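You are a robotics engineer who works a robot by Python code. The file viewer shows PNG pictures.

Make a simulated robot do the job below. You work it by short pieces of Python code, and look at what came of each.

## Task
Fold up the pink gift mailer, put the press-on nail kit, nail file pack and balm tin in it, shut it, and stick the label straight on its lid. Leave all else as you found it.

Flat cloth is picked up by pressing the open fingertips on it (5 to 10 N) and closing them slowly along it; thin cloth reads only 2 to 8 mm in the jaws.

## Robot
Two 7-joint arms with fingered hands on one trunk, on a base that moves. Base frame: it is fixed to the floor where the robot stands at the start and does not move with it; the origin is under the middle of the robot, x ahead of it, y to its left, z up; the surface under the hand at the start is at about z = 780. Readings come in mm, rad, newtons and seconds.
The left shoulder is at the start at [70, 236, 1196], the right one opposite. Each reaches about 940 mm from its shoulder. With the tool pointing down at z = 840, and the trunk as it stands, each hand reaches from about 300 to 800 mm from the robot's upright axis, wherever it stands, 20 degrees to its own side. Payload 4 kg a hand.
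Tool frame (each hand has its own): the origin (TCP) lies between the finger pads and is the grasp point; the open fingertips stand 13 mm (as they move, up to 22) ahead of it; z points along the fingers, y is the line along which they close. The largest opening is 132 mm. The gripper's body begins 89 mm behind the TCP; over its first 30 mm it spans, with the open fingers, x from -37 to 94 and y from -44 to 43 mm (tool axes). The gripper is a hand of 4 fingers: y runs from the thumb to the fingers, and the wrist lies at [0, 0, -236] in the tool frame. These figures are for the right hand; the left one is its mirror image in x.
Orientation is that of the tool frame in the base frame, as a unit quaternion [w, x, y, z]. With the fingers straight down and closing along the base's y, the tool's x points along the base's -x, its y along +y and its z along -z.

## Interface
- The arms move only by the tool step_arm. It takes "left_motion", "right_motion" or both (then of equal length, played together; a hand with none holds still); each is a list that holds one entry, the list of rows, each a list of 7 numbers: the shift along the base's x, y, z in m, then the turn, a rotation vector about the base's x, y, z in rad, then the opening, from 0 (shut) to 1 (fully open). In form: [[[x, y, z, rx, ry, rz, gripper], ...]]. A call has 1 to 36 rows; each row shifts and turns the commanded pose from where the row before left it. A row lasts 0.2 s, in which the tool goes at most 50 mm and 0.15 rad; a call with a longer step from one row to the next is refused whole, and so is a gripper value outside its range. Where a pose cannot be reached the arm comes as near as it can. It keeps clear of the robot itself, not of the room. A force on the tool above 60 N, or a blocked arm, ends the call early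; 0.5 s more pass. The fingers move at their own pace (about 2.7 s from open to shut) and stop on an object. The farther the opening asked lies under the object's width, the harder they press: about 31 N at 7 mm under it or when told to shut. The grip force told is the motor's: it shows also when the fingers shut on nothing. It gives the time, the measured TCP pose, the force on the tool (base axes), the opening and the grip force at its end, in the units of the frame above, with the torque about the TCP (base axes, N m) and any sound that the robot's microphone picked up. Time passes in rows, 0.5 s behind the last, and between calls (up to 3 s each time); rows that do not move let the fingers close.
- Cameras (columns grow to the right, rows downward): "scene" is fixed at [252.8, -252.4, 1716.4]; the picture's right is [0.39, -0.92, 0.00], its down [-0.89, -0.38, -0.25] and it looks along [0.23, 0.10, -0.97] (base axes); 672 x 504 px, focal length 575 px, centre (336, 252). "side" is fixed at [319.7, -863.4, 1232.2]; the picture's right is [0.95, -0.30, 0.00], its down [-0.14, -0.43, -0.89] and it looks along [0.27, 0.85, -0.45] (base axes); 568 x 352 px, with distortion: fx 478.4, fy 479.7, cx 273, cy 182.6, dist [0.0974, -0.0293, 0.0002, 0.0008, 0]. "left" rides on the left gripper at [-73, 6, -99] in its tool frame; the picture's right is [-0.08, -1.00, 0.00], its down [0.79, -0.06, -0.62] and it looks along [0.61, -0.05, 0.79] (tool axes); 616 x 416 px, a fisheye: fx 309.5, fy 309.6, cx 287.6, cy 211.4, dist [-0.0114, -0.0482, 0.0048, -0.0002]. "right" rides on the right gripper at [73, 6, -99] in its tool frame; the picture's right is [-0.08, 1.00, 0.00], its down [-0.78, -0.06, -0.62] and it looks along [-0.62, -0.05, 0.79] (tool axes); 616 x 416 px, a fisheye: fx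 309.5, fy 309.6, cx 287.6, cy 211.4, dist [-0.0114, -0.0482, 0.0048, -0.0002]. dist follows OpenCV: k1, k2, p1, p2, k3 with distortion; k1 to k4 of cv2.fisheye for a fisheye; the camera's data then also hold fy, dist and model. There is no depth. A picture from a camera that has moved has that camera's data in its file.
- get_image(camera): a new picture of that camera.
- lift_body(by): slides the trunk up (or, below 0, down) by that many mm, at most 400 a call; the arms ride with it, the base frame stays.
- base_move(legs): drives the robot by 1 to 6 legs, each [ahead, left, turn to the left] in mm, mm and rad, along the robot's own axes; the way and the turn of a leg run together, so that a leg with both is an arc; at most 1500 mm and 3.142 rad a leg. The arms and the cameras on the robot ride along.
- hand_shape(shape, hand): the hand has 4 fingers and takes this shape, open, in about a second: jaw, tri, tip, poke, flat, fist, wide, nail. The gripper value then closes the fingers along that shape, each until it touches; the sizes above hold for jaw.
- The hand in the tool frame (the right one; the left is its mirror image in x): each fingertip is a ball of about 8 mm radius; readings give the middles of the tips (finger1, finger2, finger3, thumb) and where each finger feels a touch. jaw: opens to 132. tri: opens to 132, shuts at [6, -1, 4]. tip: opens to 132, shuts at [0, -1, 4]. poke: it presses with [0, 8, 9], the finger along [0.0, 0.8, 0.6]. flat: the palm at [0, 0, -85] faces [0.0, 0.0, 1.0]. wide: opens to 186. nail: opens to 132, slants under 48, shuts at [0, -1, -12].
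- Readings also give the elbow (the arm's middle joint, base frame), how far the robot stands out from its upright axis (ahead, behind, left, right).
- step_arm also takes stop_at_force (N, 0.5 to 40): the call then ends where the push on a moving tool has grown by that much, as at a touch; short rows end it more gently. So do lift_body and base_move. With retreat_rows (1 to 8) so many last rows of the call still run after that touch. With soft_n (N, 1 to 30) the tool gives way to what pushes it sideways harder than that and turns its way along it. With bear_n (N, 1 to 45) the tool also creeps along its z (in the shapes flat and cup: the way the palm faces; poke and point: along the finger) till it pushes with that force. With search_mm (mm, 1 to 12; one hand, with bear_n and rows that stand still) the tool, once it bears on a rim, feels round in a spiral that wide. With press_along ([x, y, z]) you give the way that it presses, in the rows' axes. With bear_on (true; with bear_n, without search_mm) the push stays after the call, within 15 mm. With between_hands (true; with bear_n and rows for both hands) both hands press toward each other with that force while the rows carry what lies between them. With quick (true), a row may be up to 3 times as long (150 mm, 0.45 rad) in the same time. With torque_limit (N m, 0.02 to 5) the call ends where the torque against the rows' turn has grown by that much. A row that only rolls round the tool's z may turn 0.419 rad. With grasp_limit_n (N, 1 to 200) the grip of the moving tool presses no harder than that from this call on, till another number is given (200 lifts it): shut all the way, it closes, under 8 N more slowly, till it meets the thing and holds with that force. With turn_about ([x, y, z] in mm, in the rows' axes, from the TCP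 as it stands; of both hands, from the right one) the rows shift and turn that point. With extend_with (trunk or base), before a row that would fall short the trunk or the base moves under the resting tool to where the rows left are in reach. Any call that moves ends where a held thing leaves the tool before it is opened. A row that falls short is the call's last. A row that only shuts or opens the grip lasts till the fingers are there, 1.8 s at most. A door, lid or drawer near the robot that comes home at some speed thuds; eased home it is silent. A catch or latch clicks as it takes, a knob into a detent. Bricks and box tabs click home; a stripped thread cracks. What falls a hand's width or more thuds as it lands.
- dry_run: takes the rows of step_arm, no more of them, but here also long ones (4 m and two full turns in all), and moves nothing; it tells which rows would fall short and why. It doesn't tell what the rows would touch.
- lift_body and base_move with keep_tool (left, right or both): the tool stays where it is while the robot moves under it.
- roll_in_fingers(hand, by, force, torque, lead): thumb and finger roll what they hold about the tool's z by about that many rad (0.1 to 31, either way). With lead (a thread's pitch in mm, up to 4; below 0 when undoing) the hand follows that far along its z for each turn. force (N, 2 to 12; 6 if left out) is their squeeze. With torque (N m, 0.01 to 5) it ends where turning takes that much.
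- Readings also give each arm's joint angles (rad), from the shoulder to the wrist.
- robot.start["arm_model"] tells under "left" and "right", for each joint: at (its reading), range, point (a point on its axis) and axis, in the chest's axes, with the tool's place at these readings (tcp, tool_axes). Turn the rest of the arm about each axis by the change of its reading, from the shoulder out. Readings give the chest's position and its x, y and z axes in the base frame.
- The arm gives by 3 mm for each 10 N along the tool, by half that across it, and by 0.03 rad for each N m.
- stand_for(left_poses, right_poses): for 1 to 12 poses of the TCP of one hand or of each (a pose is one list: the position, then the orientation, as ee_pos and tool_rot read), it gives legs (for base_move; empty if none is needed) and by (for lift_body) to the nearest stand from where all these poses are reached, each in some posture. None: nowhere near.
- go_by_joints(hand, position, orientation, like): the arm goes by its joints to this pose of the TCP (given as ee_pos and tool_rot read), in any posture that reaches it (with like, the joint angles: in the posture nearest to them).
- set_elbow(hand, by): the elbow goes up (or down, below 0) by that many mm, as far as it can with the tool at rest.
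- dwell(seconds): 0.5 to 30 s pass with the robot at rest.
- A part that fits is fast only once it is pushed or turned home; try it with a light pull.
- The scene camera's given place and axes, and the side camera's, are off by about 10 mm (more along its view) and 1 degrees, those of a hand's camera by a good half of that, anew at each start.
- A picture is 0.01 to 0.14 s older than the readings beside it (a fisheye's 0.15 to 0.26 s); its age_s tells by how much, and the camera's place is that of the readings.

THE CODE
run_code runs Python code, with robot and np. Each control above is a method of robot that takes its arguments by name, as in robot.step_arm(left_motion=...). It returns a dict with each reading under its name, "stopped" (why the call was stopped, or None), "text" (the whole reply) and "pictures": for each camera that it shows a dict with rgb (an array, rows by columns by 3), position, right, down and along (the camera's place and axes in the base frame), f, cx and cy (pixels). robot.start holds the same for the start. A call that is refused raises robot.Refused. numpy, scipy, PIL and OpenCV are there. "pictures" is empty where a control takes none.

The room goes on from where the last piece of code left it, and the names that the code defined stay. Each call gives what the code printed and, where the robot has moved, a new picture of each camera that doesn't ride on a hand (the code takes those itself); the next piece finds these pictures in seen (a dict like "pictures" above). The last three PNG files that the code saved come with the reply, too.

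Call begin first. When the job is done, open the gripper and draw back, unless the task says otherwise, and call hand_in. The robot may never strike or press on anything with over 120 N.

Request:
begin()

```text
The code runs in /workdir/runs/start0.
time: 0.0
left_ee_pos: [484.7, 13.8, 932.6]
left_tool_rot: [-0.001, 0.0, 1.0, 0.0]
left_force: [0.0, 0.7, 0.1]
left_ft_torque: [0.01, -0.02, 0.0]
left_width: 131.7
left_gripper_force: 0.0
left_shape: jaw
left_fingertips: [[-22.7, 73.3, 5.0], [0.6, 73.5, 4.7], [22.9, 73.5, 5.1], [0.0, -76.1, 4.0]]
left_joint angles: [1.967, 0.211, -1.908, 1.777, -1.248, 0.326, -1.587]
left_elbow: [390.9, 276.2, 1319.5]
right_ee_pos: [483.5, -391.0, 957.2]
right_tool_rot: [-0.001, 0.0, 1.0, 0.001]
right_force: [-0.1, 0.2, -0.6]
right_ft_torque: [0.01, 0.02, -0.04]
right_width: 132.0
right_gripper_force: 0.0
right_shape: jaw
right_fingertips: [[22.6, 73.7, 5.6], [-0.4, 73.7, 4.5], [-22.8, 73.8, 4.9], [1.0, -75.5, 4.4]]
right_joint angles: [-0.56, 2.332, 0.339, 1.936, -0.998, 0.454, 0.846]
right_elbow: [225.5, -478.0, 1387.6]
trunk travel left (down, up): [-675.0, 265.0]
robot x, y, heading: [-1.7, -3.4, 0.003]
stands out: [585.0, 288.0, 341.0, 566.0]
chest position: [4.7, -1.4, 1195.5]
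chest axes: [[1.0, 0.0, -0.0035], [0.0, 1.0, 0.0013], [0.0035, -0.0013, 1.0]]
at 0 s; pictures: scene, side
```

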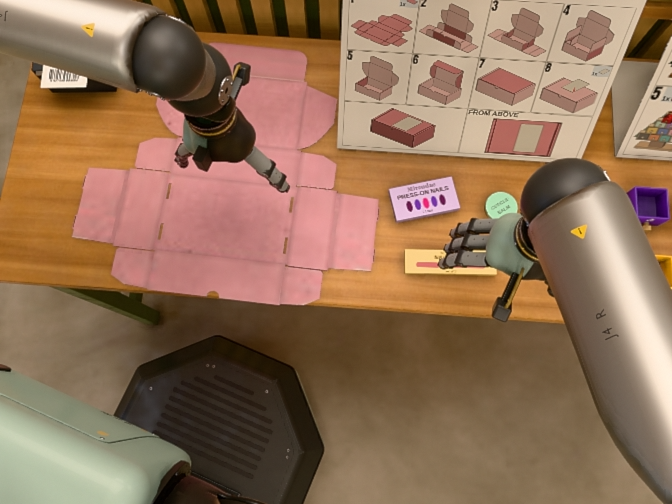

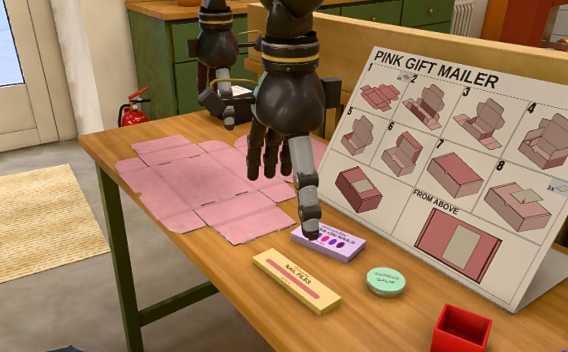

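```python
import numpy as np, cv2
from PIL import Image
print(robot.start.keys())
for k,v in robot.start['pictures'].items():
    print(k, {a:(b if a!='rgb' else b.shape) for a,b in v.items()})
def save(img,name,s=2,box=None):
    if isinstance(img,dict): img=img['rgb']
    im=Image.fromarray(np.asarray(img).astype(np.uint8))
    if box: im=im.crop(box)
    im=im.resize((int(im.width*s),int(im.height*s)),Image.LANCZOS)
    im.save(name)
L=robot.get_image(camera='left'); R=robot.get_image(camera='right')
print(L.keys())
print(L['text'])
save(robot.start['pictures']['scene'],'a.png',2)
save(L['pictures']['left'],'b.png',2)
save(R['pictures']['right'],'c.png',2)
print(robot.start['arm_model'])
```

```text
dict_keys(['stopped', 'text', 'time', 'left_ee_pos', 'left_tool_rot', 'left_force', 'left_ft_torque', 'left_width', 'left_gripper_force', 'left_shape', 'left_fingertips', 'left_joint angles', 'left_elbow', 'right_ee_pos', 'right_tool_rot', 'right_force', 'right_ft_torque', 'right_width', 'right_gripper_force', 'right_shape', 'right_fingertips', 'right_joint angles', 'right_elbow', 'trunk travel left (down, up)', 'robot x, y, heading', 'stands out', 'chest position', 'chest axes', 'pictures', 'arm_model'])
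scene {'position': array([ 252.8, -252.4, 1716.4]), 'right': array([ 0.3881, -0.9216,  0.    ]), 'down': array([-0.8922, -0.3757, -0.2506]), 'along': array([ 0.2309,  0.0972, -0.9681]), 'f': 575.2, 'cx': 336.0, 'cy': 252.0, 'age_s': 0.1, 'rgb': (504, 672, 3)}
right {'position': array([ 409.9, -385. , 1055.2]), 'right': array([ 0.0768,  0.997 , -0.    ]), 'down': array([ 0.7862, -0.0606,  0.615 ]), 'along': array([ 0.6132, -0.0472, -0.7885]), 'f': 309.5, 'cx': 287.6, 'cy': 211.4, 'fy': 309.6, 'dist': array([-0.0114, -0.0482,  0.0048, -0.0002]), 'model': 'fisheye', 'age_s': 0.219, 'rgb': (416, 616, 3)}
left {'position': array([ 558.2,   19.4, 1031.3]), 'right': array([ 7.75e-02, -9.97e-01, -8.00e-04]), 'down': array([-0.7842, -0.0615,  0.6174]), 'along': array([-0.6156, -0.0472, -0.7866]), 'f': 309.5, 'cx': 287.6, 'cy': 211.4, 'fy': 309.6, 'dist': array([-0.0114, -0.0482,  0.0048, -0.0002]), 'model': 'fisheye', 'age_s': 0.212, 'rgb': (416, 616, 3)}
side {'position': array([ 319.7, -863.4, 1232.2]), 'right': array([ 0.9533, -0.3021,  0.    ]), 'down': array([-0.1354, -0.4272, -0.894 ]), 'along': array([ 0.2701,  0.8522, -0.4481]), 'f': 478.4, 'cx': 273.0, 'cy': 182.6, 'fy': 479.7, 'dist': array([ 0.0974, -0.0293,  0.0002,  0.0008,  0.    ]), 'model': 'radial', 'age_s': 0.066, 'rgb': (352, 568, 3)}
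dict_keys(['stopped', 'text', 'taken', 'pictures'])
taken
{'left': {'at': [1.96664, 0.21101, -1.90695, 1.77727, -1.24756, 0.32585, -1.5872], 'range': [[-1.15192, 2.96706], [-0.40143, 2.56563], [-2.56563, 2.56563], [0.03491, 2.51327], [-1.46608, 1.46608], [-2.00713, 2.00713], [-3.00197, 3.00197]], 'point': [[65.8, 163.8, 0.3], [65.8, 237.1, 0.2], [159.7, 258.9, 39.8], [388.5, 281.0, 125.1], [451.5, 16.2, 51.6], [477.1, 16.5, -22.6], [477.4, 16.5, -77.6]], 'axis': [[0.0, -1.0, 0.0013], [-0.3889, 0.0012, 0.9213], [-0.9009, -0.2099, -0.38], [0.3035, 0.3213, -0.897], [-0.9454, -0.0161, -0.3256], [-0.0165, 0.9999, -0.0015], [-0.0058, 0.0014, 1.0]], 'slides': [False, False, False, False, False, False, False], 'tcp': [478.4, 16.2, -259.0], 'tool_axes': [[-1.0, -0.0002, -0.0058], [-0.0002, 1.0, -0.0014], [0.0058, -0.0014, -1.0]]}, 'right': {'at': [-0.5599, 2.33106, 0.33824, 1.93487, -0.9978, 0.45309, 0.84614], 'range': [[-1.15192, 2.96706], [-0.40143, 2.56563], [-2.56563, 2.56563], [0.03491, 2.51327], [-1.46608, 1.46608], [-2.00713, 2.00713], [-3.00197, 3.00197]], 'point': [[65.8, -160.7, 0.7], [65.8, -234.0, 0.8], [103.7, -309.4, 61.9], [221.3, -478.3, 195.1], [449.0, -364.9, 73.5], [475.2, -387.8, 3.2], [475.5, -387.9, -51.8]], 'axis': [[0.0, -1.0, 0.0013], [-0.8491, 0.0007, 0.5282], [0.3639, -0.7239, 0.586], [0.0793, 0.651, 0.7549], [0.6706, -0.5952, 0.4428], [0.6627, 0.7488, 0.0028], [0.006, -0.0016, -1.0]], 'slides': [False, False, False, False, False, False, False], 'tcp': [476.6, -388.2, -233.2], 'tool_axes': [[-1.0, -0.0001, -0.006], [-0.0001, 1.0, -0.0016], [0.006, -0.0016, -1.0]]}}
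at 0 s; pictures: a.png, b.png, c.png
```

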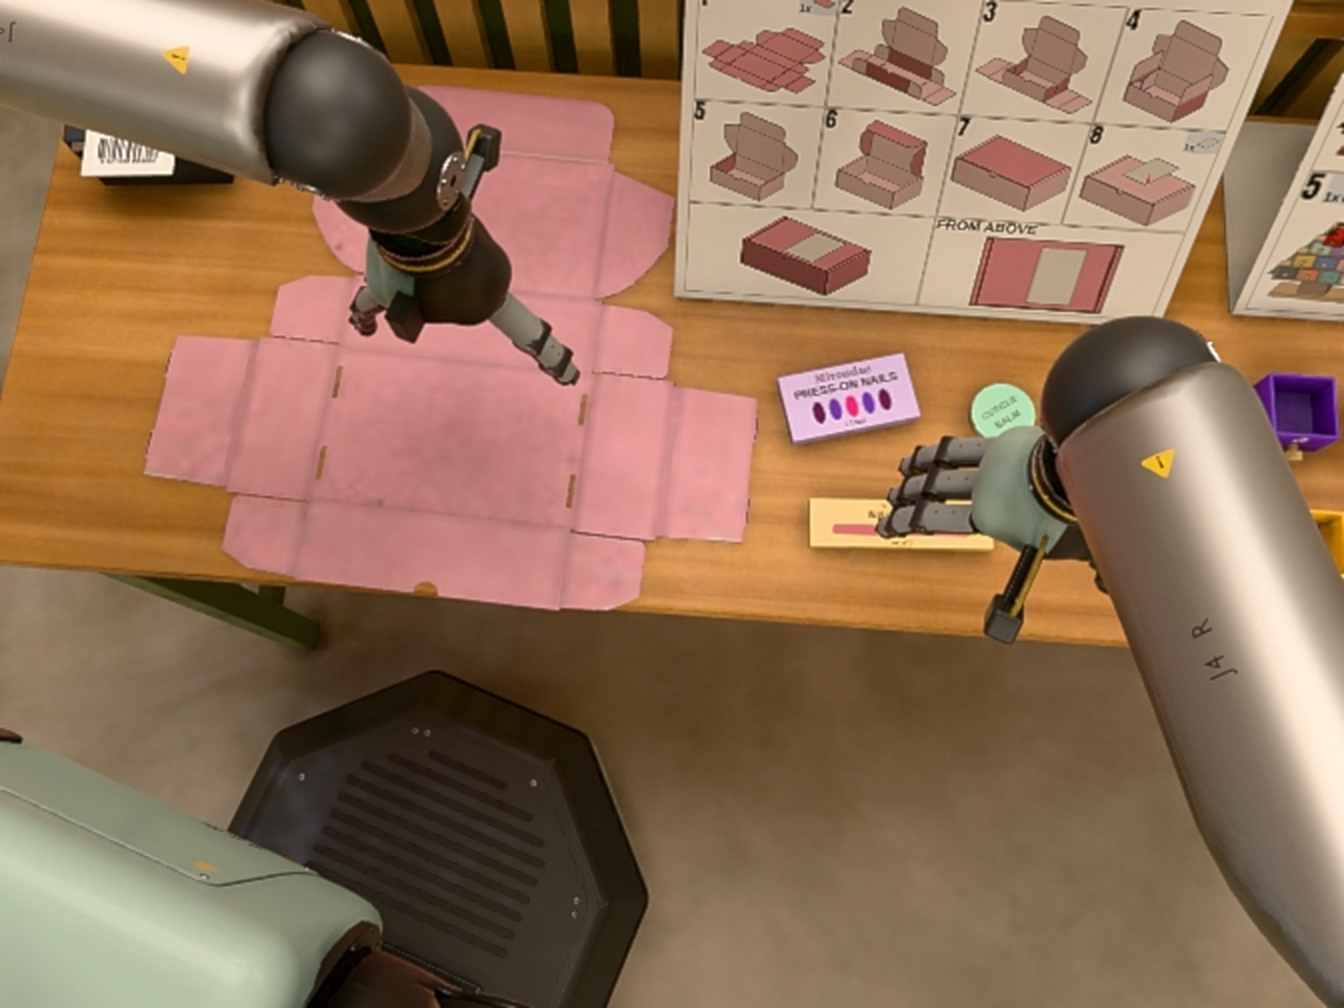

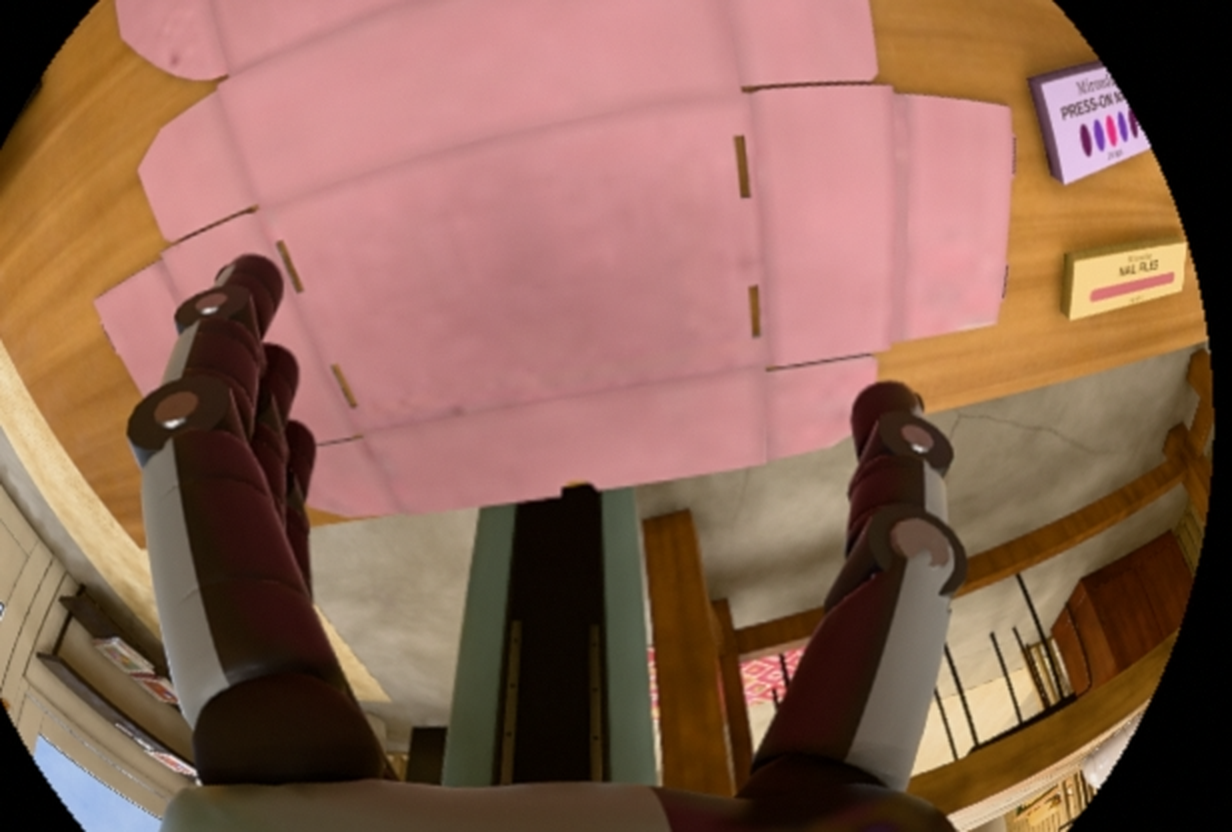

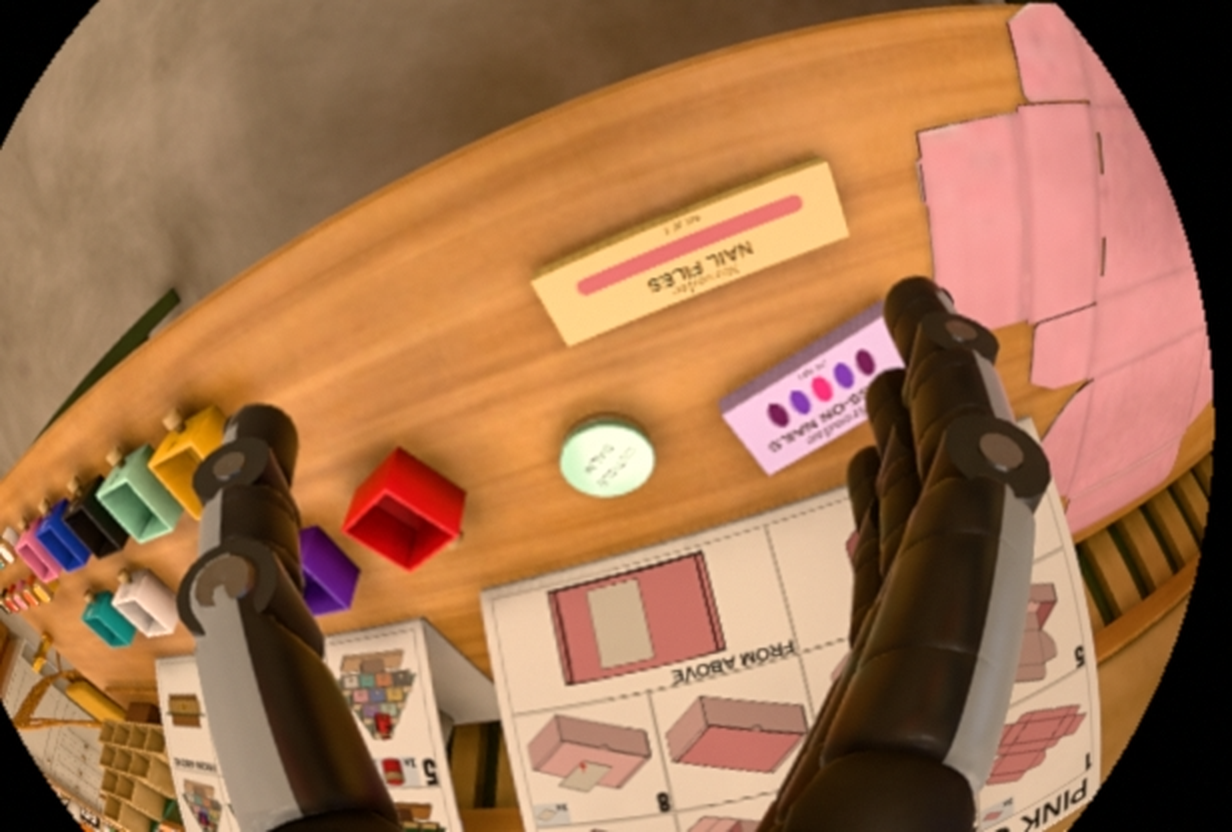

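```python
P=robot.start['pictures']
save(P['scene'],'a.png',4,(335,0,650,170))
save(P['side'],'b.png',4,(310,30,568,320))
save(P['side'],'c.png',4,(70,50,340,260))
```

```text
at 0 s; pictures: a.png, b.png, c.png
```

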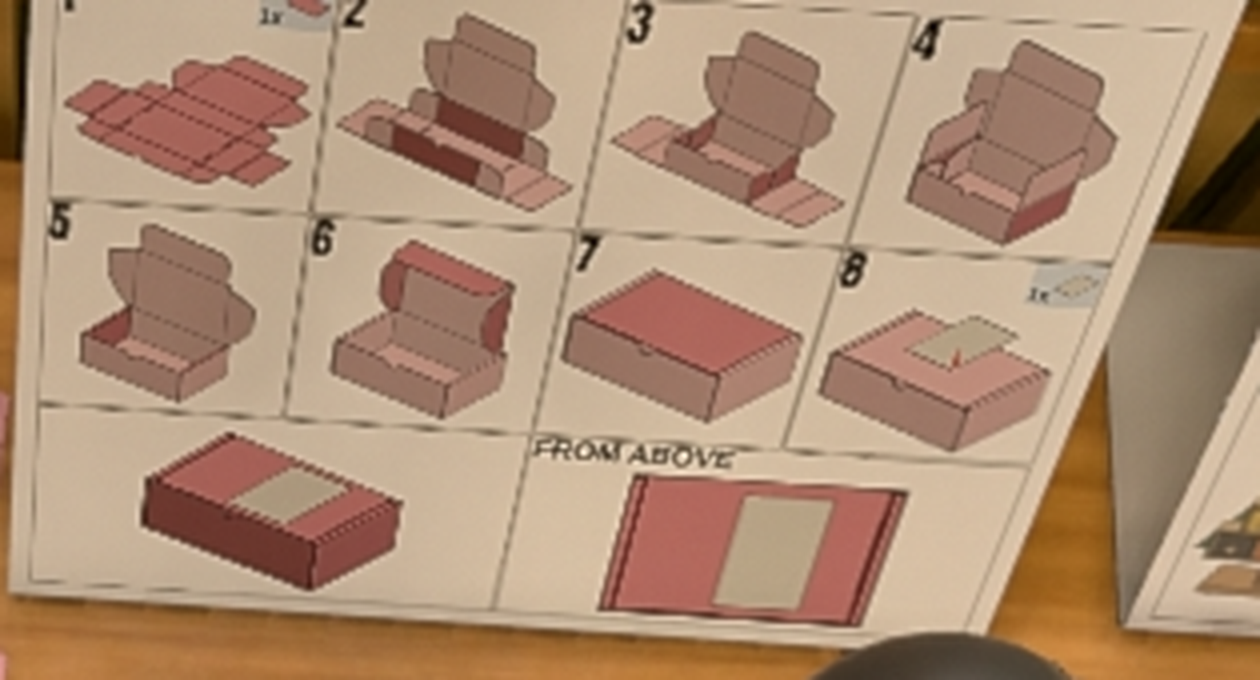

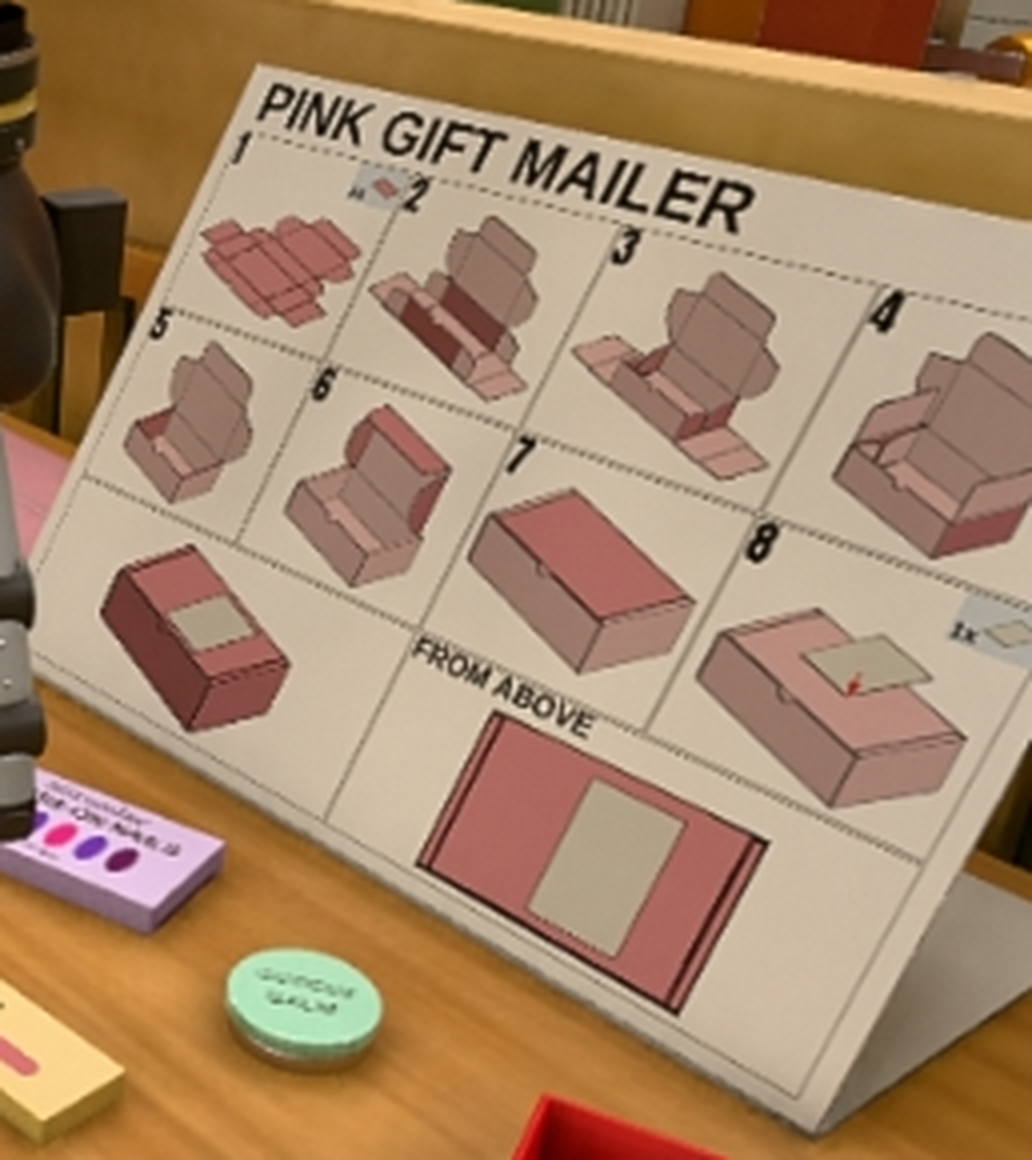

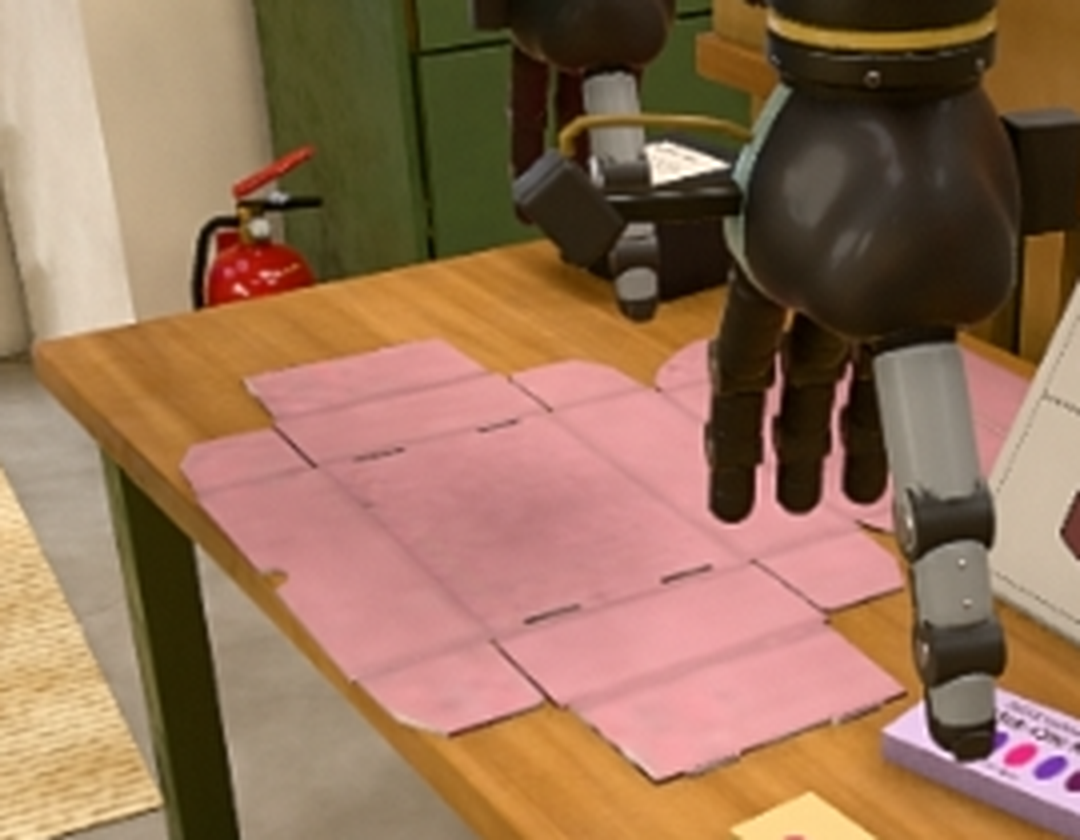

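```python
from scipy.spatial.transform import Rotation as Rot
from PIL import ImageDraw
def camR(c): return np.stack([c['right'],c['down'],c['along']],1)
def proj(c,P):
    P=np.atleast_2d(np.asarray(P,float))
    q=(P-np.asarray(c['position']))@camR(c)
    f=c['f']; fy=c.get('fy',f); m=c.get('model')
    if m=='fisheye':
        r=np.hypot(q[:,0],q[:,1])+1e-9; th=np.arctan2(r,q[:,2]); k=c['dist']
        td=th*(1+k[0]*th**2+k[1]*th**4+k[2]*th**6+k[3]*th**8)
        x=q[:,0]/r*td; y=q[:,1]/r*td
        bad=th>1.35; x[bad]=1e3; y[bad]=1e3
    else:
        x=q[:,0]/q[:,2]; y=q[:,1]/q[:,2]
        if m=='radial':
            k1,k2,p1,p2,k3=c['dist']; r2=x*x+y*y; d=1+k1*r2+k2*r2**2+k3*r2**3
            x,y=x*d+2*p1*x*y+p2*(r2+2*x*x), y*d+p1*(r2+2*y*y)+2*p2*x*y
            bad=r2>1.5; x[bad]=1e3
        x[q[:,2]<=0]=1e3
    return np.stack([c['cx']+f*x,c['cy']+fy*y],1)
def ray(c,u,v):
    f=c['f']; fy=c.get('fy',f); m=c.get('model')
    x=(u-c['cx'])/f; y=(v-c['cy'])/fy
    if m=='fisheye':
        td=np.hypot(x,y)+1e-12; k=c['dist']; th=td
        for i in range(30):
            g=th*(1+k[0]*th**2+k[1]*th**4+k[2]*th**6+k[3]*th**8)-td
            dg=1+3*k[0]*th**2+5*k[1]*th**4+7*k[2]*th**6+9*k[3]*th**8
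            th-=g/dg
        d=np.array([x/td*np.sin(th),y/td*np.sin(th),np.cos(th)])
    else:
        if m=='radial':
            K=np.array([[f,0,c['cx']],[0,fy,c['cy']],[0,0,1]])
            x,y=cv2.undistortPoints(np.array([[[u,v]]],float),K,np.array(c['dist'],float))[0,0]
        d=np.array([x,y,1.]); d/=np.linalg.norm(d)
    return camR(c)@d
def hit(c,u,v,z=780):
    d=ray(c,u,v); p=np.asarray(c['position'],float); return p+d*(z-p[2])/d[2]
def ortho(c,x0,x1,y0,y1,z=780,s=1.5,grid=50,name=None):
    # picture up = +x, picture left = +y
    W=int((y1-y0)*s); H=int((x1-x0)*s)
    Y,X=np.meshgrid(y1-(np.arange(W)+.5)/s,x1-(np.arange(H)+.5)/s)
    uv=proj(c,np.stack([X.ravel(),Y.ravel(),np.full(X.size,z)],1)).astype(np.float32)
    im=cv2.remap(np.ascontiguousarray(c['rgb']),uv[:,0].reshape(H,W),uv[:,1].reshape(H,W),cv2.INTER_CUBIC)
    im=Image.fromarray(im); d=ImageDraw.Draw(im)
    if grid:
        for x in range(int(np.ceil(x0/grid))*grid,int(x1)+1,grid):
            for y in range(int(np.ceil(y0/grid))*grid,int(y1)+1,grid):
                u=(y1-y)*s; v=(x1-x)*s
                d.line([u-3,v,u+3,v],fill=(0,0,255)); d.line([u,v-3,u,v+3],fill=(0,0,255))
            d.text((2,(x1-x)*s),str(x),fill=(0,255,255))
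        for y in range(int(np.ceil(y0/grid))*grid,int(y1)+1,grid): d.text(((y1-y)*s,2),str(y),fill=(0,255,255))
    if name: im.save(name)
    return im
ortho(P['scene'],150,950,-550,450,name='a.png',s=1.3)
ortho(L['pictures']['left'],150,950,-550,450,name='b.png',s=1.3)
ortho(P['side'],150,950,-550,450,name='c.png',s=1.3)
```

```text
at 0 s; pictures: a.png, b.png, c.png
```

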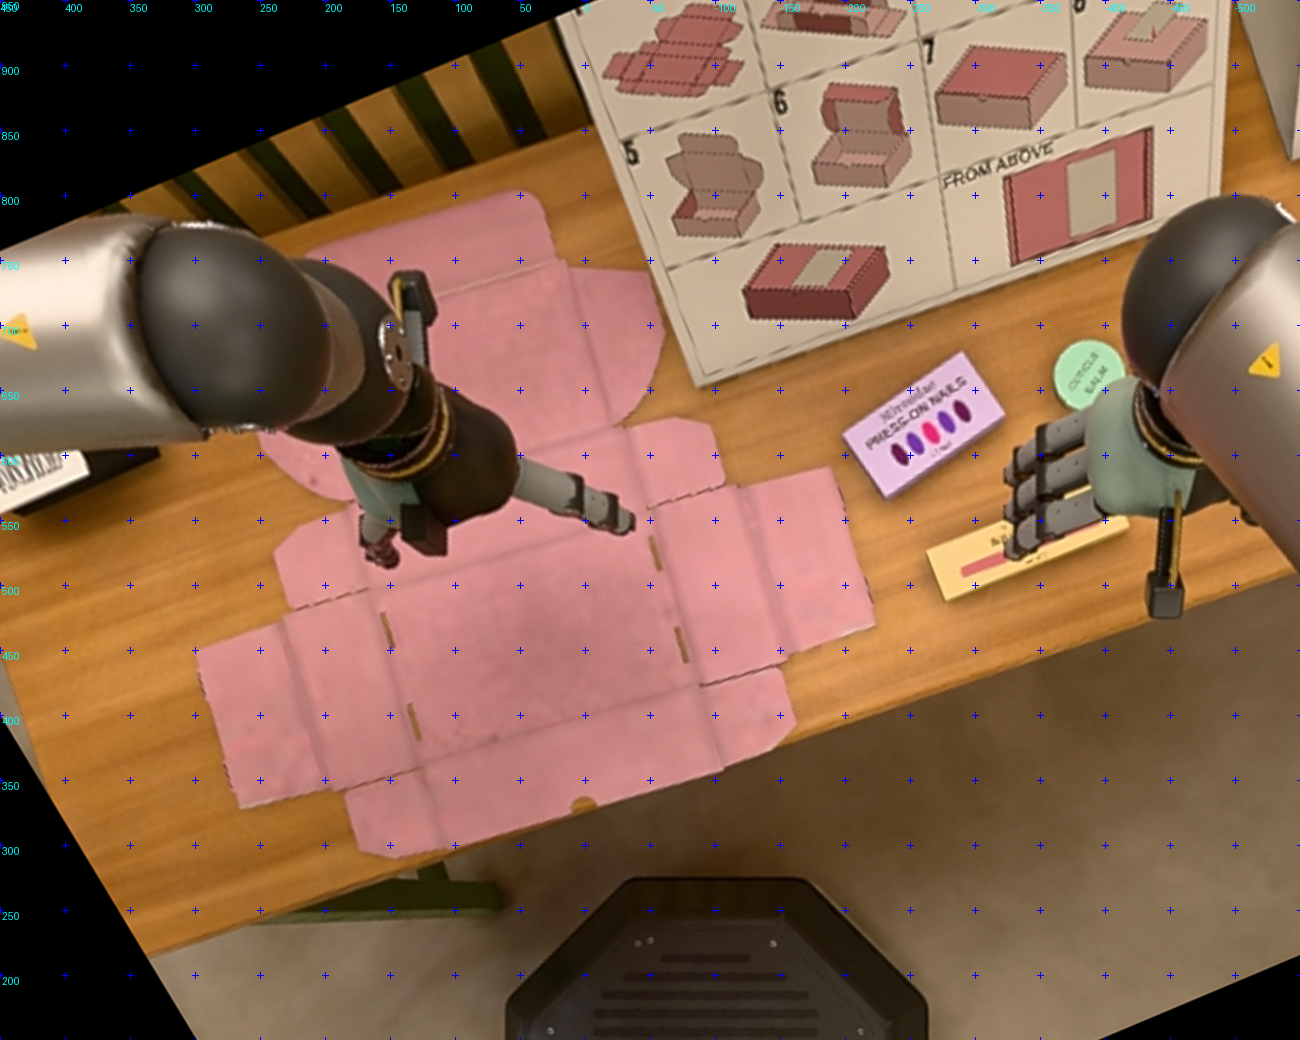

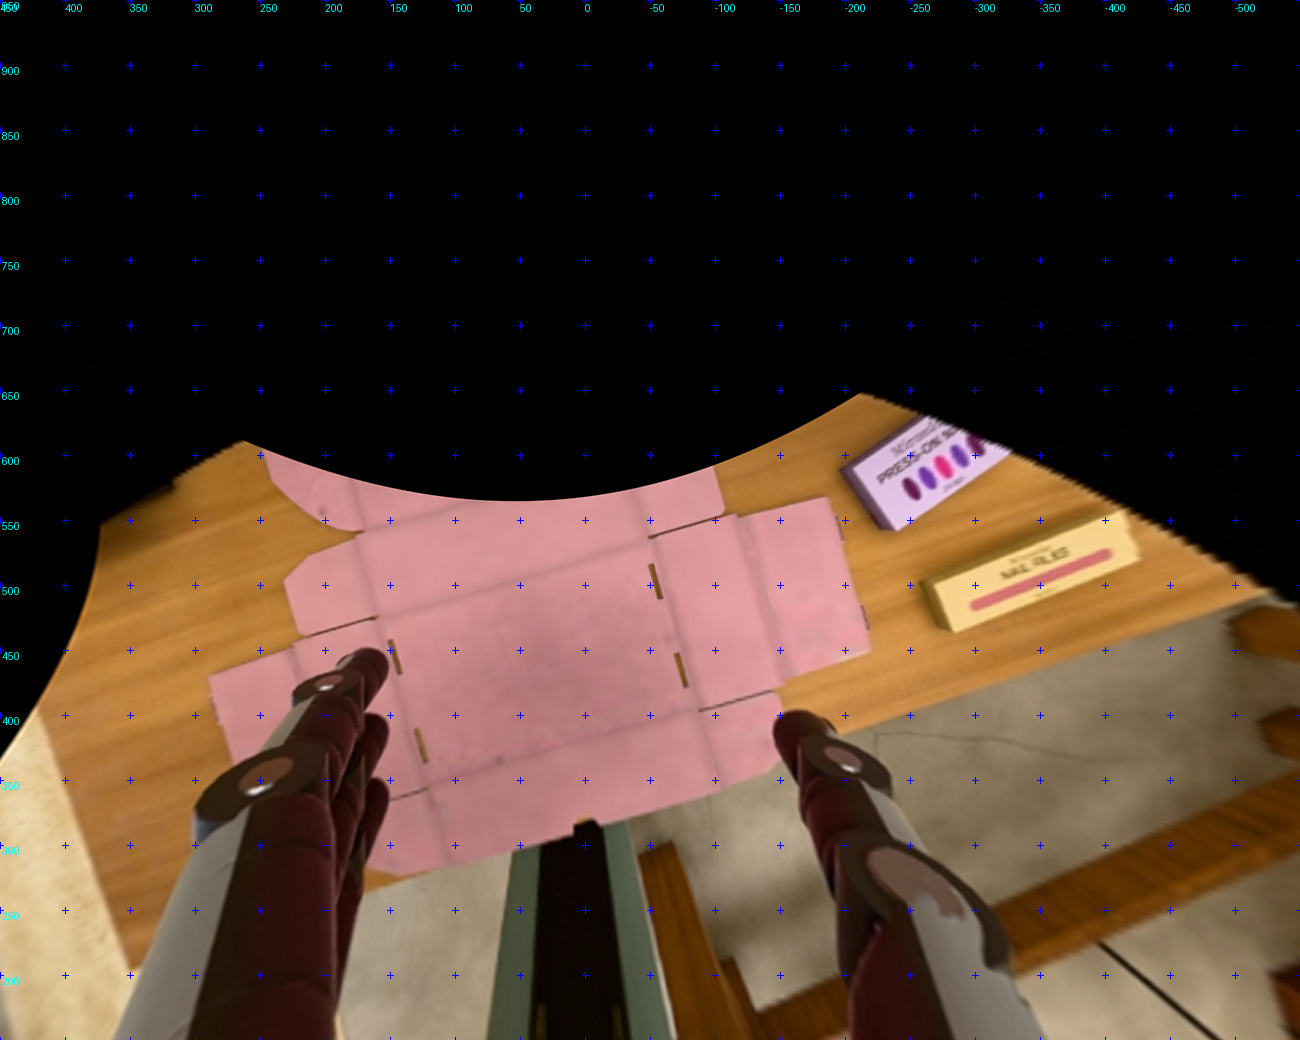

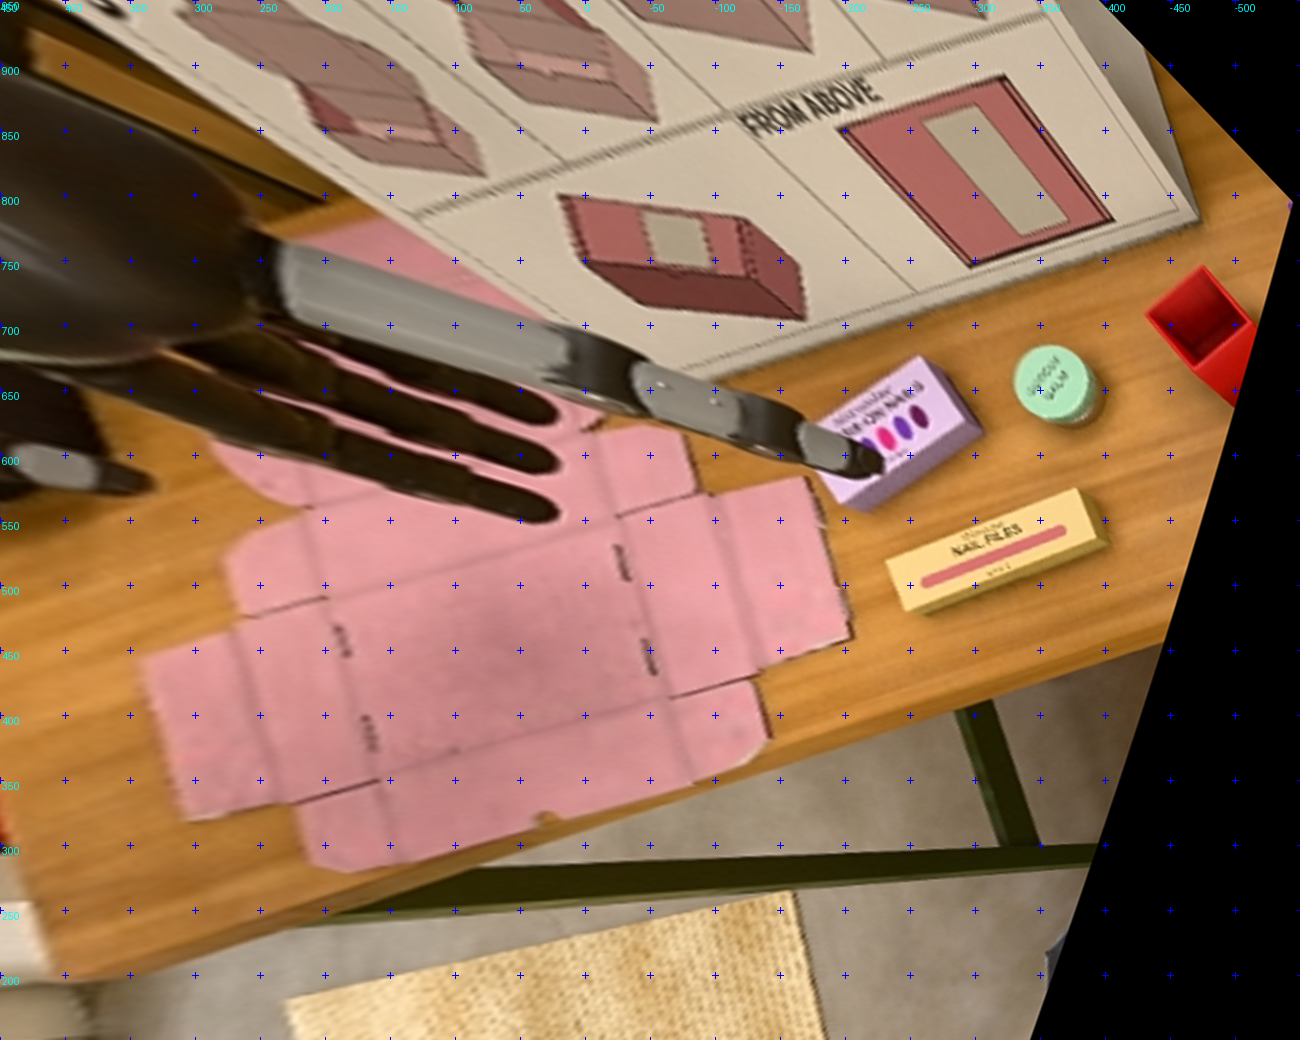

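```python
import time
ST={'r':robot.start}
GR={'left':1.0,'right':1.0}
def q2R(q): return Rot.from_quat([q[1],q[2],q[3],q[0]])
def R2q(R):
    q=R.as_quat(); return [float(q[3]),float(q[0]),float(q[1]),float(q[2])]
def pose(h): r=ST['r']; return np.array(r[h+'_ee_pos'],float), q2R(r[h+'_tool_rot'])
def upd(r):
    if 'left_ee_pos' in r or 'right_ee_pos' in r:
        d=dict(ST['r']); d.update(r); ST['r']=d
    return r
r=robot.step_arm(left_motion=[[[0,0.02,0.03,0,0,0,1]]*5]); upd(r)
print(r['text']); print(r['pictures'].keys())
```

```text
time: 2.1
left_ee_pos: [484.1, 113.9, 1084.0]
left_tool_rot: [-0.001, 0.0, 1.0, 0.0]
left_force: [0.5, -0.8, 0.8]
left_ft_torque: [0.01, -0.01, -0.01]
left_width: 131.7
left_gripper_force: 0.0
left_shape: jaw
left_fingertips: [[-22.7, 73.3, 5.0], [0.6, 73.5, 4.7], [22.9, 73.5, 5.1], [0.0, -76.1, 4.0]]
left_joint angles: [2.407, 0.417, -2.049, 1.868, -1.258, 0.688, -1.768]
left_elbow: [302.8, 350.2, 1430.2]
right_ee_pos: [483.3, -391.1, 957.3]
right_tool_rot: [-0.001, 0.0, 1.0, 0.001]
right_force: [0.2, 0.6, 0.1]
right_ft_torque: [0.02, 0.01, 0.0]
right_width: 132.0
right_gripper_force: 0.1
right_shape: jaw
right_fingertips: [[22.6, 73.7, 5.6], [-0.4, 73.7, 4.5], [-22.8, 73.8, 4.9], [1.0, -75.5, 4.4]]
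right_joint angles: [-0.56, 2.33, 0.337, 1.932, -0.998, 0.456, 0.843]
right_elbow: [225.5, -478.0, 1387.6]
left joints allow a turn about the tool's z of: [1.396, -4.712]
trunk travel left (down, up): [-675.0, 265.0]
robot x, y, heading: [-1.7, -3.4, 0.003]
stands out: [584.0, 288.0, 424.0, 566.0]
chest position: [4.3, -0.9, 1195.2]
chest axes: [[1.0, 0.0001, -0.0032], [-0.0001, 1.0, 0.0009], [0.0032, -0.0009, 1.0]]
dict_keys([])
at 2 s; pictures: scene, side
```

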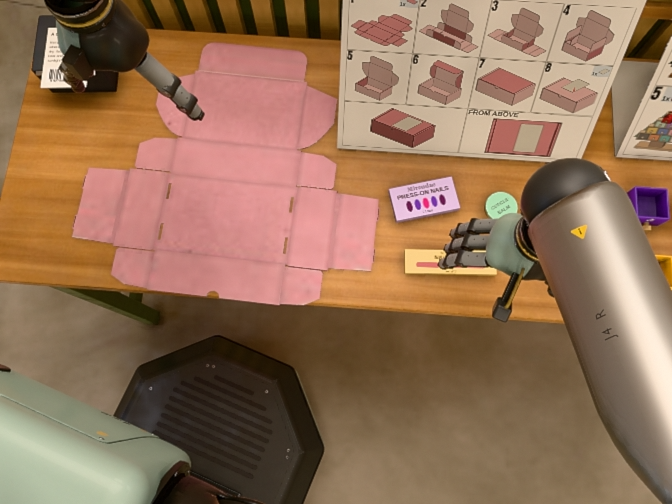

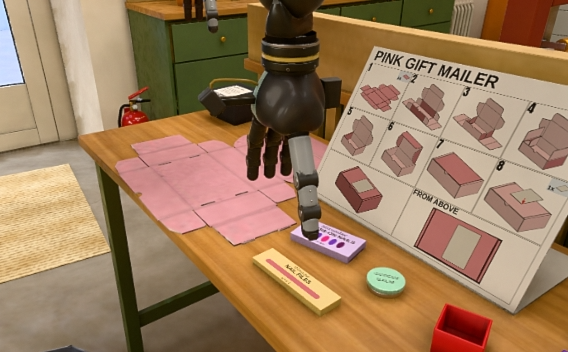

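```python
SC0={k:dict(v) for k,v in seen.items()}
def brief(r,hs=('left','right')):
    s='t=%.1f stop=%s'%(r.get('time',-1),r.get('stopped'))
    for h in hs:
        if h+'_ee_pos' in r:
            s+='\n %s p=%s F=%s T=%s w=%s g=%s'%(h,np.round(r[h+'_ee_pos'],1).tolist(),np.round(r[h+'_force'],1).tolist(),np.round(r[h+'_ft_torque'],2).tolist(),r[h+'_width'],r[h+'_gripper_force'])
    known=('time','_ee_pos','_tool_rot','_force','_ft_torque','_width','_gripper_force','_shape','_fingertips','_joint angles','_elbow','joints allow','trunk travel','robot x','stands out','chest ')
    for l in r['text'].split('\n'):
        k=l.split(':')[0]
        if not any((k.endswith(x) if x.startswith('_') else x in k) for x in known): s+='\n  | '+l
    print(s)
def rows_for(p0,R0,wps,g0,step=20,rstep=0.1):
    pass
for sh in ['poke','flat','fist','tip','nail','tri','wide','jaw']:
    r=upd(robot.hand_shape(shape=sh,hand='right'))
    print(sh,r['right_fingertips'],r['right_width'])
    globals()['im_'+sh]=(robot.get_image(camera='side')['pictures']['side']['rgb'],robot.get_image(camera='right')['pictures']['right']['rgb'])
names=['poke','flat','fist','tip','nail','tri']
save(np.hstack([globals()['im_'+s][0][20:270,220:380] for s in names]),'a.png',1.8)
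save(np.vstack([np.hstack([globals()['im_'+s][1] for s in names[:3]]),np.hstack([globals()['im_'+s][1] for s in names[3:]])]),'b.png',0.9)
```

```text
poke [[22.3, 9.4, -29.9], [-0.3, 11.0, -29.3], [-23.4, 8.8, -30.2], [-0.3, 4.7, 3.0]] 0.1
flat [[22.3, 8.7, 14.8], [-0.4, 32.2, 16.4], [-22.6, 8.9, 14.4], [-0.3, 20.4, 1.7]] 126.3
fist [[22.7, -40.4, -98.3], [-0.2, 0.2, 8.0], [-22.9, -40.5, -101.6], [1.1, -7.8, 1.6]] 0.0
tip [[22.7, 78.0, 3.8], [0.7, 61.6, 10.7], [-23.9, 78.7, 3.8], [-0.5, -73.1, 5.2]] 131.9
nail [[22.9, 99.6, -10.2], [-0.1, 74.4, 4.4], [-22.9, 95.0, -5.8], [-0.1, -77.1, 4.2]] 131.9
tri [[22.6, 75.4, 5.0], [-0.1, 74.4, 4.4], [-23.5, 96.7, -6.5], [-0.1, -77.1, 4.2]] 131.9
wide [[23.1, 102.0, -12.0], [-0.1, 101.7, -11.4], [-22.9, 99.7, -9.1], [-0.3, -101.2, -15.0]] 185.4
jaw [[22.6, 75.4, 5.0], [0.1, 74.8, 5.3], [-22.6, 74.5, 7.5], [0.3, -77.3, 2.8]] 132.0
at 10 s; pictures: scene, side, a.png, b.png
```

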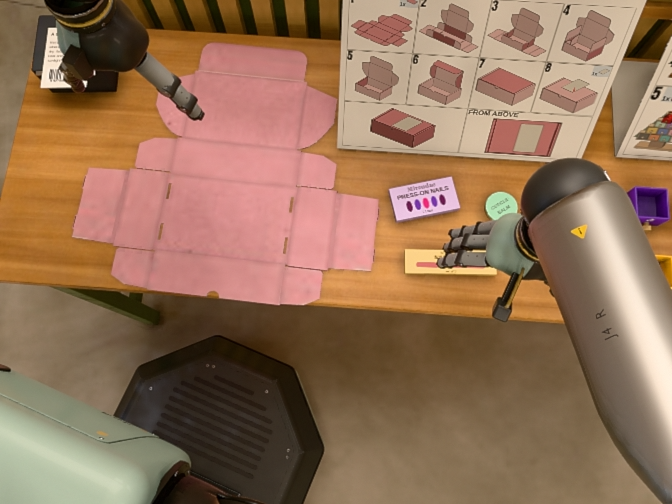

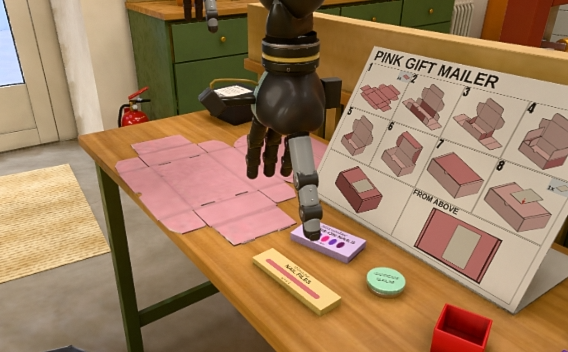

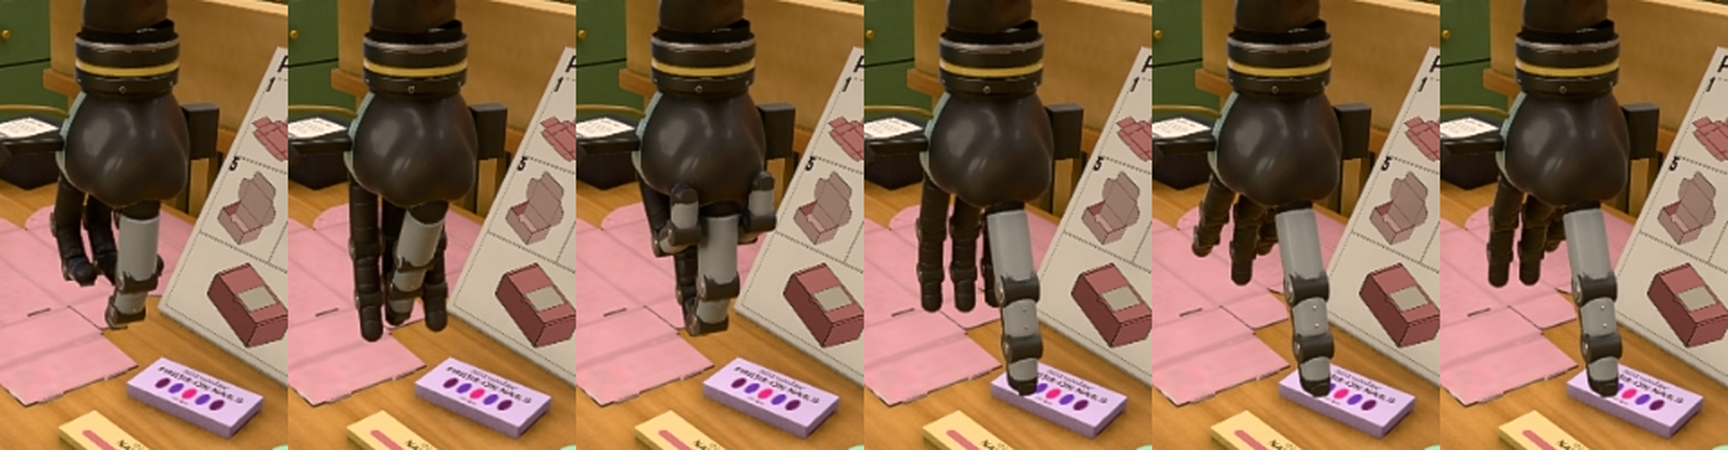

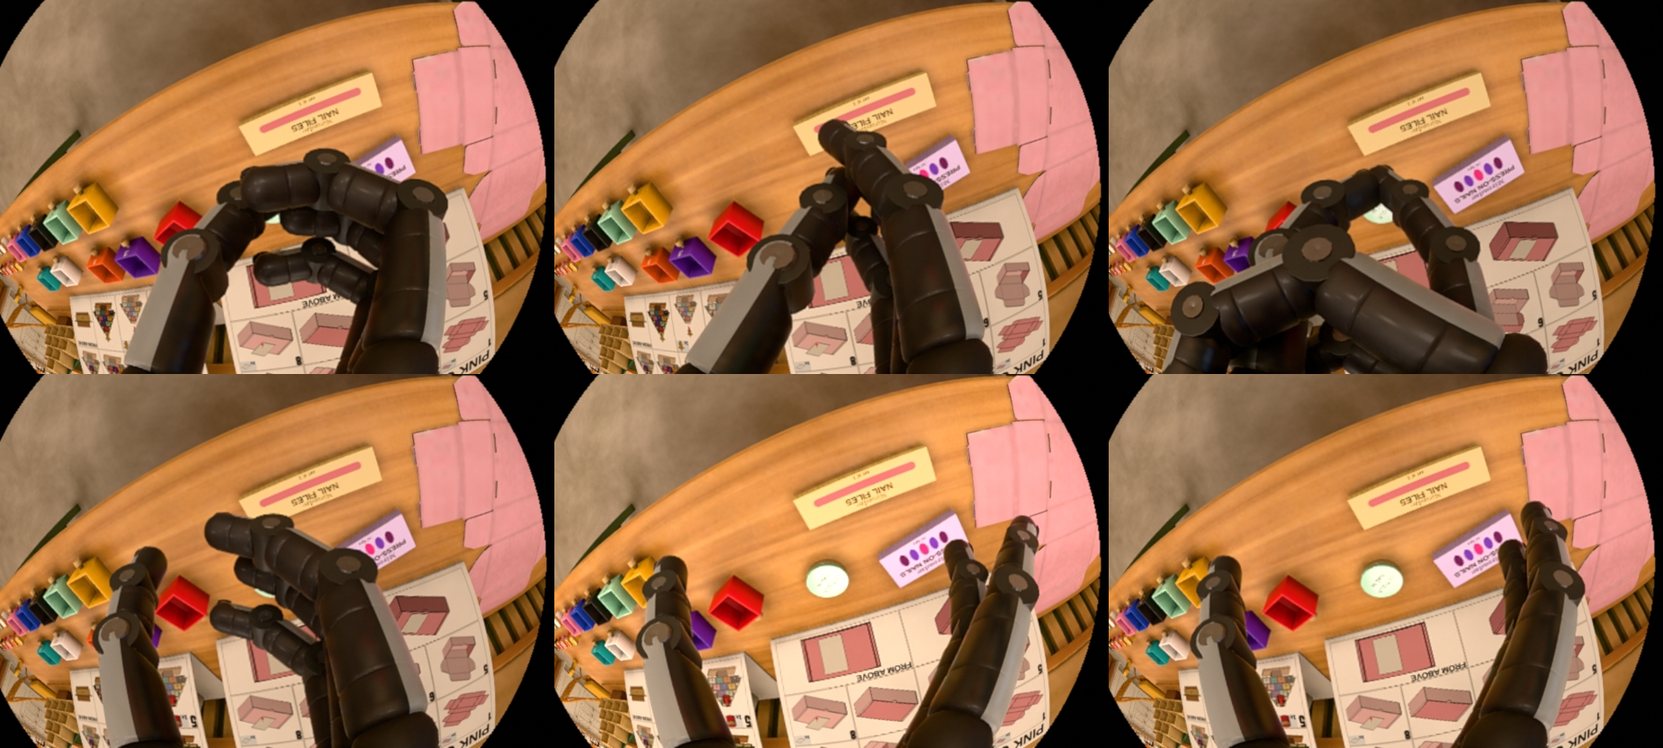

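```python
R0=q2R([0,0,1,0])
def Rz(a): return Rot.from_rotvec([0,0,a])
def mkrows(h,wps,n_list=None,start=None):
    p,R=start if start is not None else pose(h)
    rows=[]; g=GR[h]
    for (p1,R1,g1),n in zip(wps,n_list):
        p1=p if p1 is None else np.asarray(p1,float); R1=R if R1 is None else R1; g=g if g1 is None else g1
        d=(p1-p)/n/1000; w=(R1*R.inv()).as_rotvec()/n
        rows+=[[*map(float,d),*map(float,w),float(g)] for i in range(n)]
        p,R=p1,R1
    return rows,g
def nsteps(h,wps,step,rstep,start=None):
    p,R=start if start is not None else pose(h); out=[]
    for p1,R1,g1 in wps:
        p1=p if p1 is None else np.asarray(p1,float); R1=R if R1 is None else R1
        out.append(int(max(1,np.ceil(np.linalg.norm(p1-p)/step-1e-6),np.ceil((R1*R.inv()).magnitude()/rstep-1e-6))))
        p,R=p1,R1
    return out
def W(x):
    if x is None: return None
    if isinstance(x,tuple): x=[x]
    return [tuple(list(w)+[None]*(3-len(w))) for w in x]
def plan(left=None,right=None,step=30,rstep=0.12):
    wp={h:W(x) for h,x in (('left',left),('right',right)) if x is not None}
    ns=[nsteps(h,w,step,rstep) for h,w in wp.items()]
    n=list(np.max(np.array(ns),0))
    return {h:mkrows(h,w,n) for h,w in wp.items()}
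def go(left=None,right=None,step=30,rstep=0.12,still=0,quiet=False,**kw):
    pl=plan(left,right,step,rstep)
    rows={h:v[0]+[[0,0,0,0,0,0,v[1]]]*still for h,v in pl.items()}
    N=len(next(iter(rows.values())))
    for i in range(0,N,36):
        r=upd(robot.step_arm(**{h+'_motion':[rw[i:i+36]] for h,rw in rows.items()},**kw))
        for h in rows: GR[h]=rows[h][min(N,i+36)-1][6]
        if r['stopped']: break
    if not quiet or r['stopped']: brief(r,tuple(rows))
    return r
def dry(left=None,right=None,step=50,rstep=0.15):
    pl=plan(left,right,step,rstep)
    N=len(next(iter(pl.values()))[0])
    if N>36: pl=plan(left,right,step*N/30,rstep*N/30)
    r=robot.dry_run(**{h+'_motion':[v[0]] for h,v in pl.items()})
    print(r['text']); return r
def snap(cam):
    c=dict(robot.get_image(camera=cam)['pictures'][cam]); c['cam']=cam
    if cam in('left','right'): c['tp'],c['tR']=pose(cam)
    return c
r=upd(robot.base_move(legs=[[-10,-75,0.0],[0,0,0.265]])); print(r['text'])
```

```text
time: 12.4
left_ee_pos: [426.9, 160.8, 1083.5]
left_tool_rot: [-0.002, -0.131, 0.991, 0.001]
left_force: [0.1, 0.7, -0.1]
left_ft_torque: [0.0, 0.0, -0.02]
left_width: 131.7
left_gripper_force: 0.0
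left_shape: jaw
left_fingertips: [[-22.7, 73.3, 5.0], [0.6, 73.5, 4.7], [22.9, 73.5, 5.1], [0.0, -76.1, 4.0]]
left_joint angles: [2.407, 0.419, -2.051, 1.868, -1.258, 0.688, -1.768]
left_elbow: [189.4, 344.0, 1428.8]
right_ee_pos: [559.6, -328.0, 959.0]
right_tool_rot: [-0.001, -0.131, 0.991, 0.002]
right_force: [0.1, 0.4, -0.9]
right_ft_torque: [-0.02, -0.02, -0.01]
right_width: 132.0
right_gripper_force: 0.1
right_shape: jaw
right_fingertips: [[23.2, 74.5, 4.7], [0.2, 74.3, 5.0], [-22.7, 73.8, 8.4], [0.0, -75.1, 3.9]]
right_joint angles: [-0.56, 2.332, 0.339, 1.932, -0.998, 0.456, 0.843]
right_elbow: [333.2, -481.4, 1389.2]
trunk travel left (down, up): [-675.0, 265.0]
robot x, y, heading: [-10.1, -75.0, 0.266]
stands out: [584.0, 288.0, 425.0, 565.0]
chest position: [-6.1, -75.9, 1194.9]
chest axes: [[0.9655, 0.2605, -0.0034], [-0.2605, 0.9655, 0.0005], [0.0034, 0.0004, 1.0]]
at 12 s; pictures: scene, side
```

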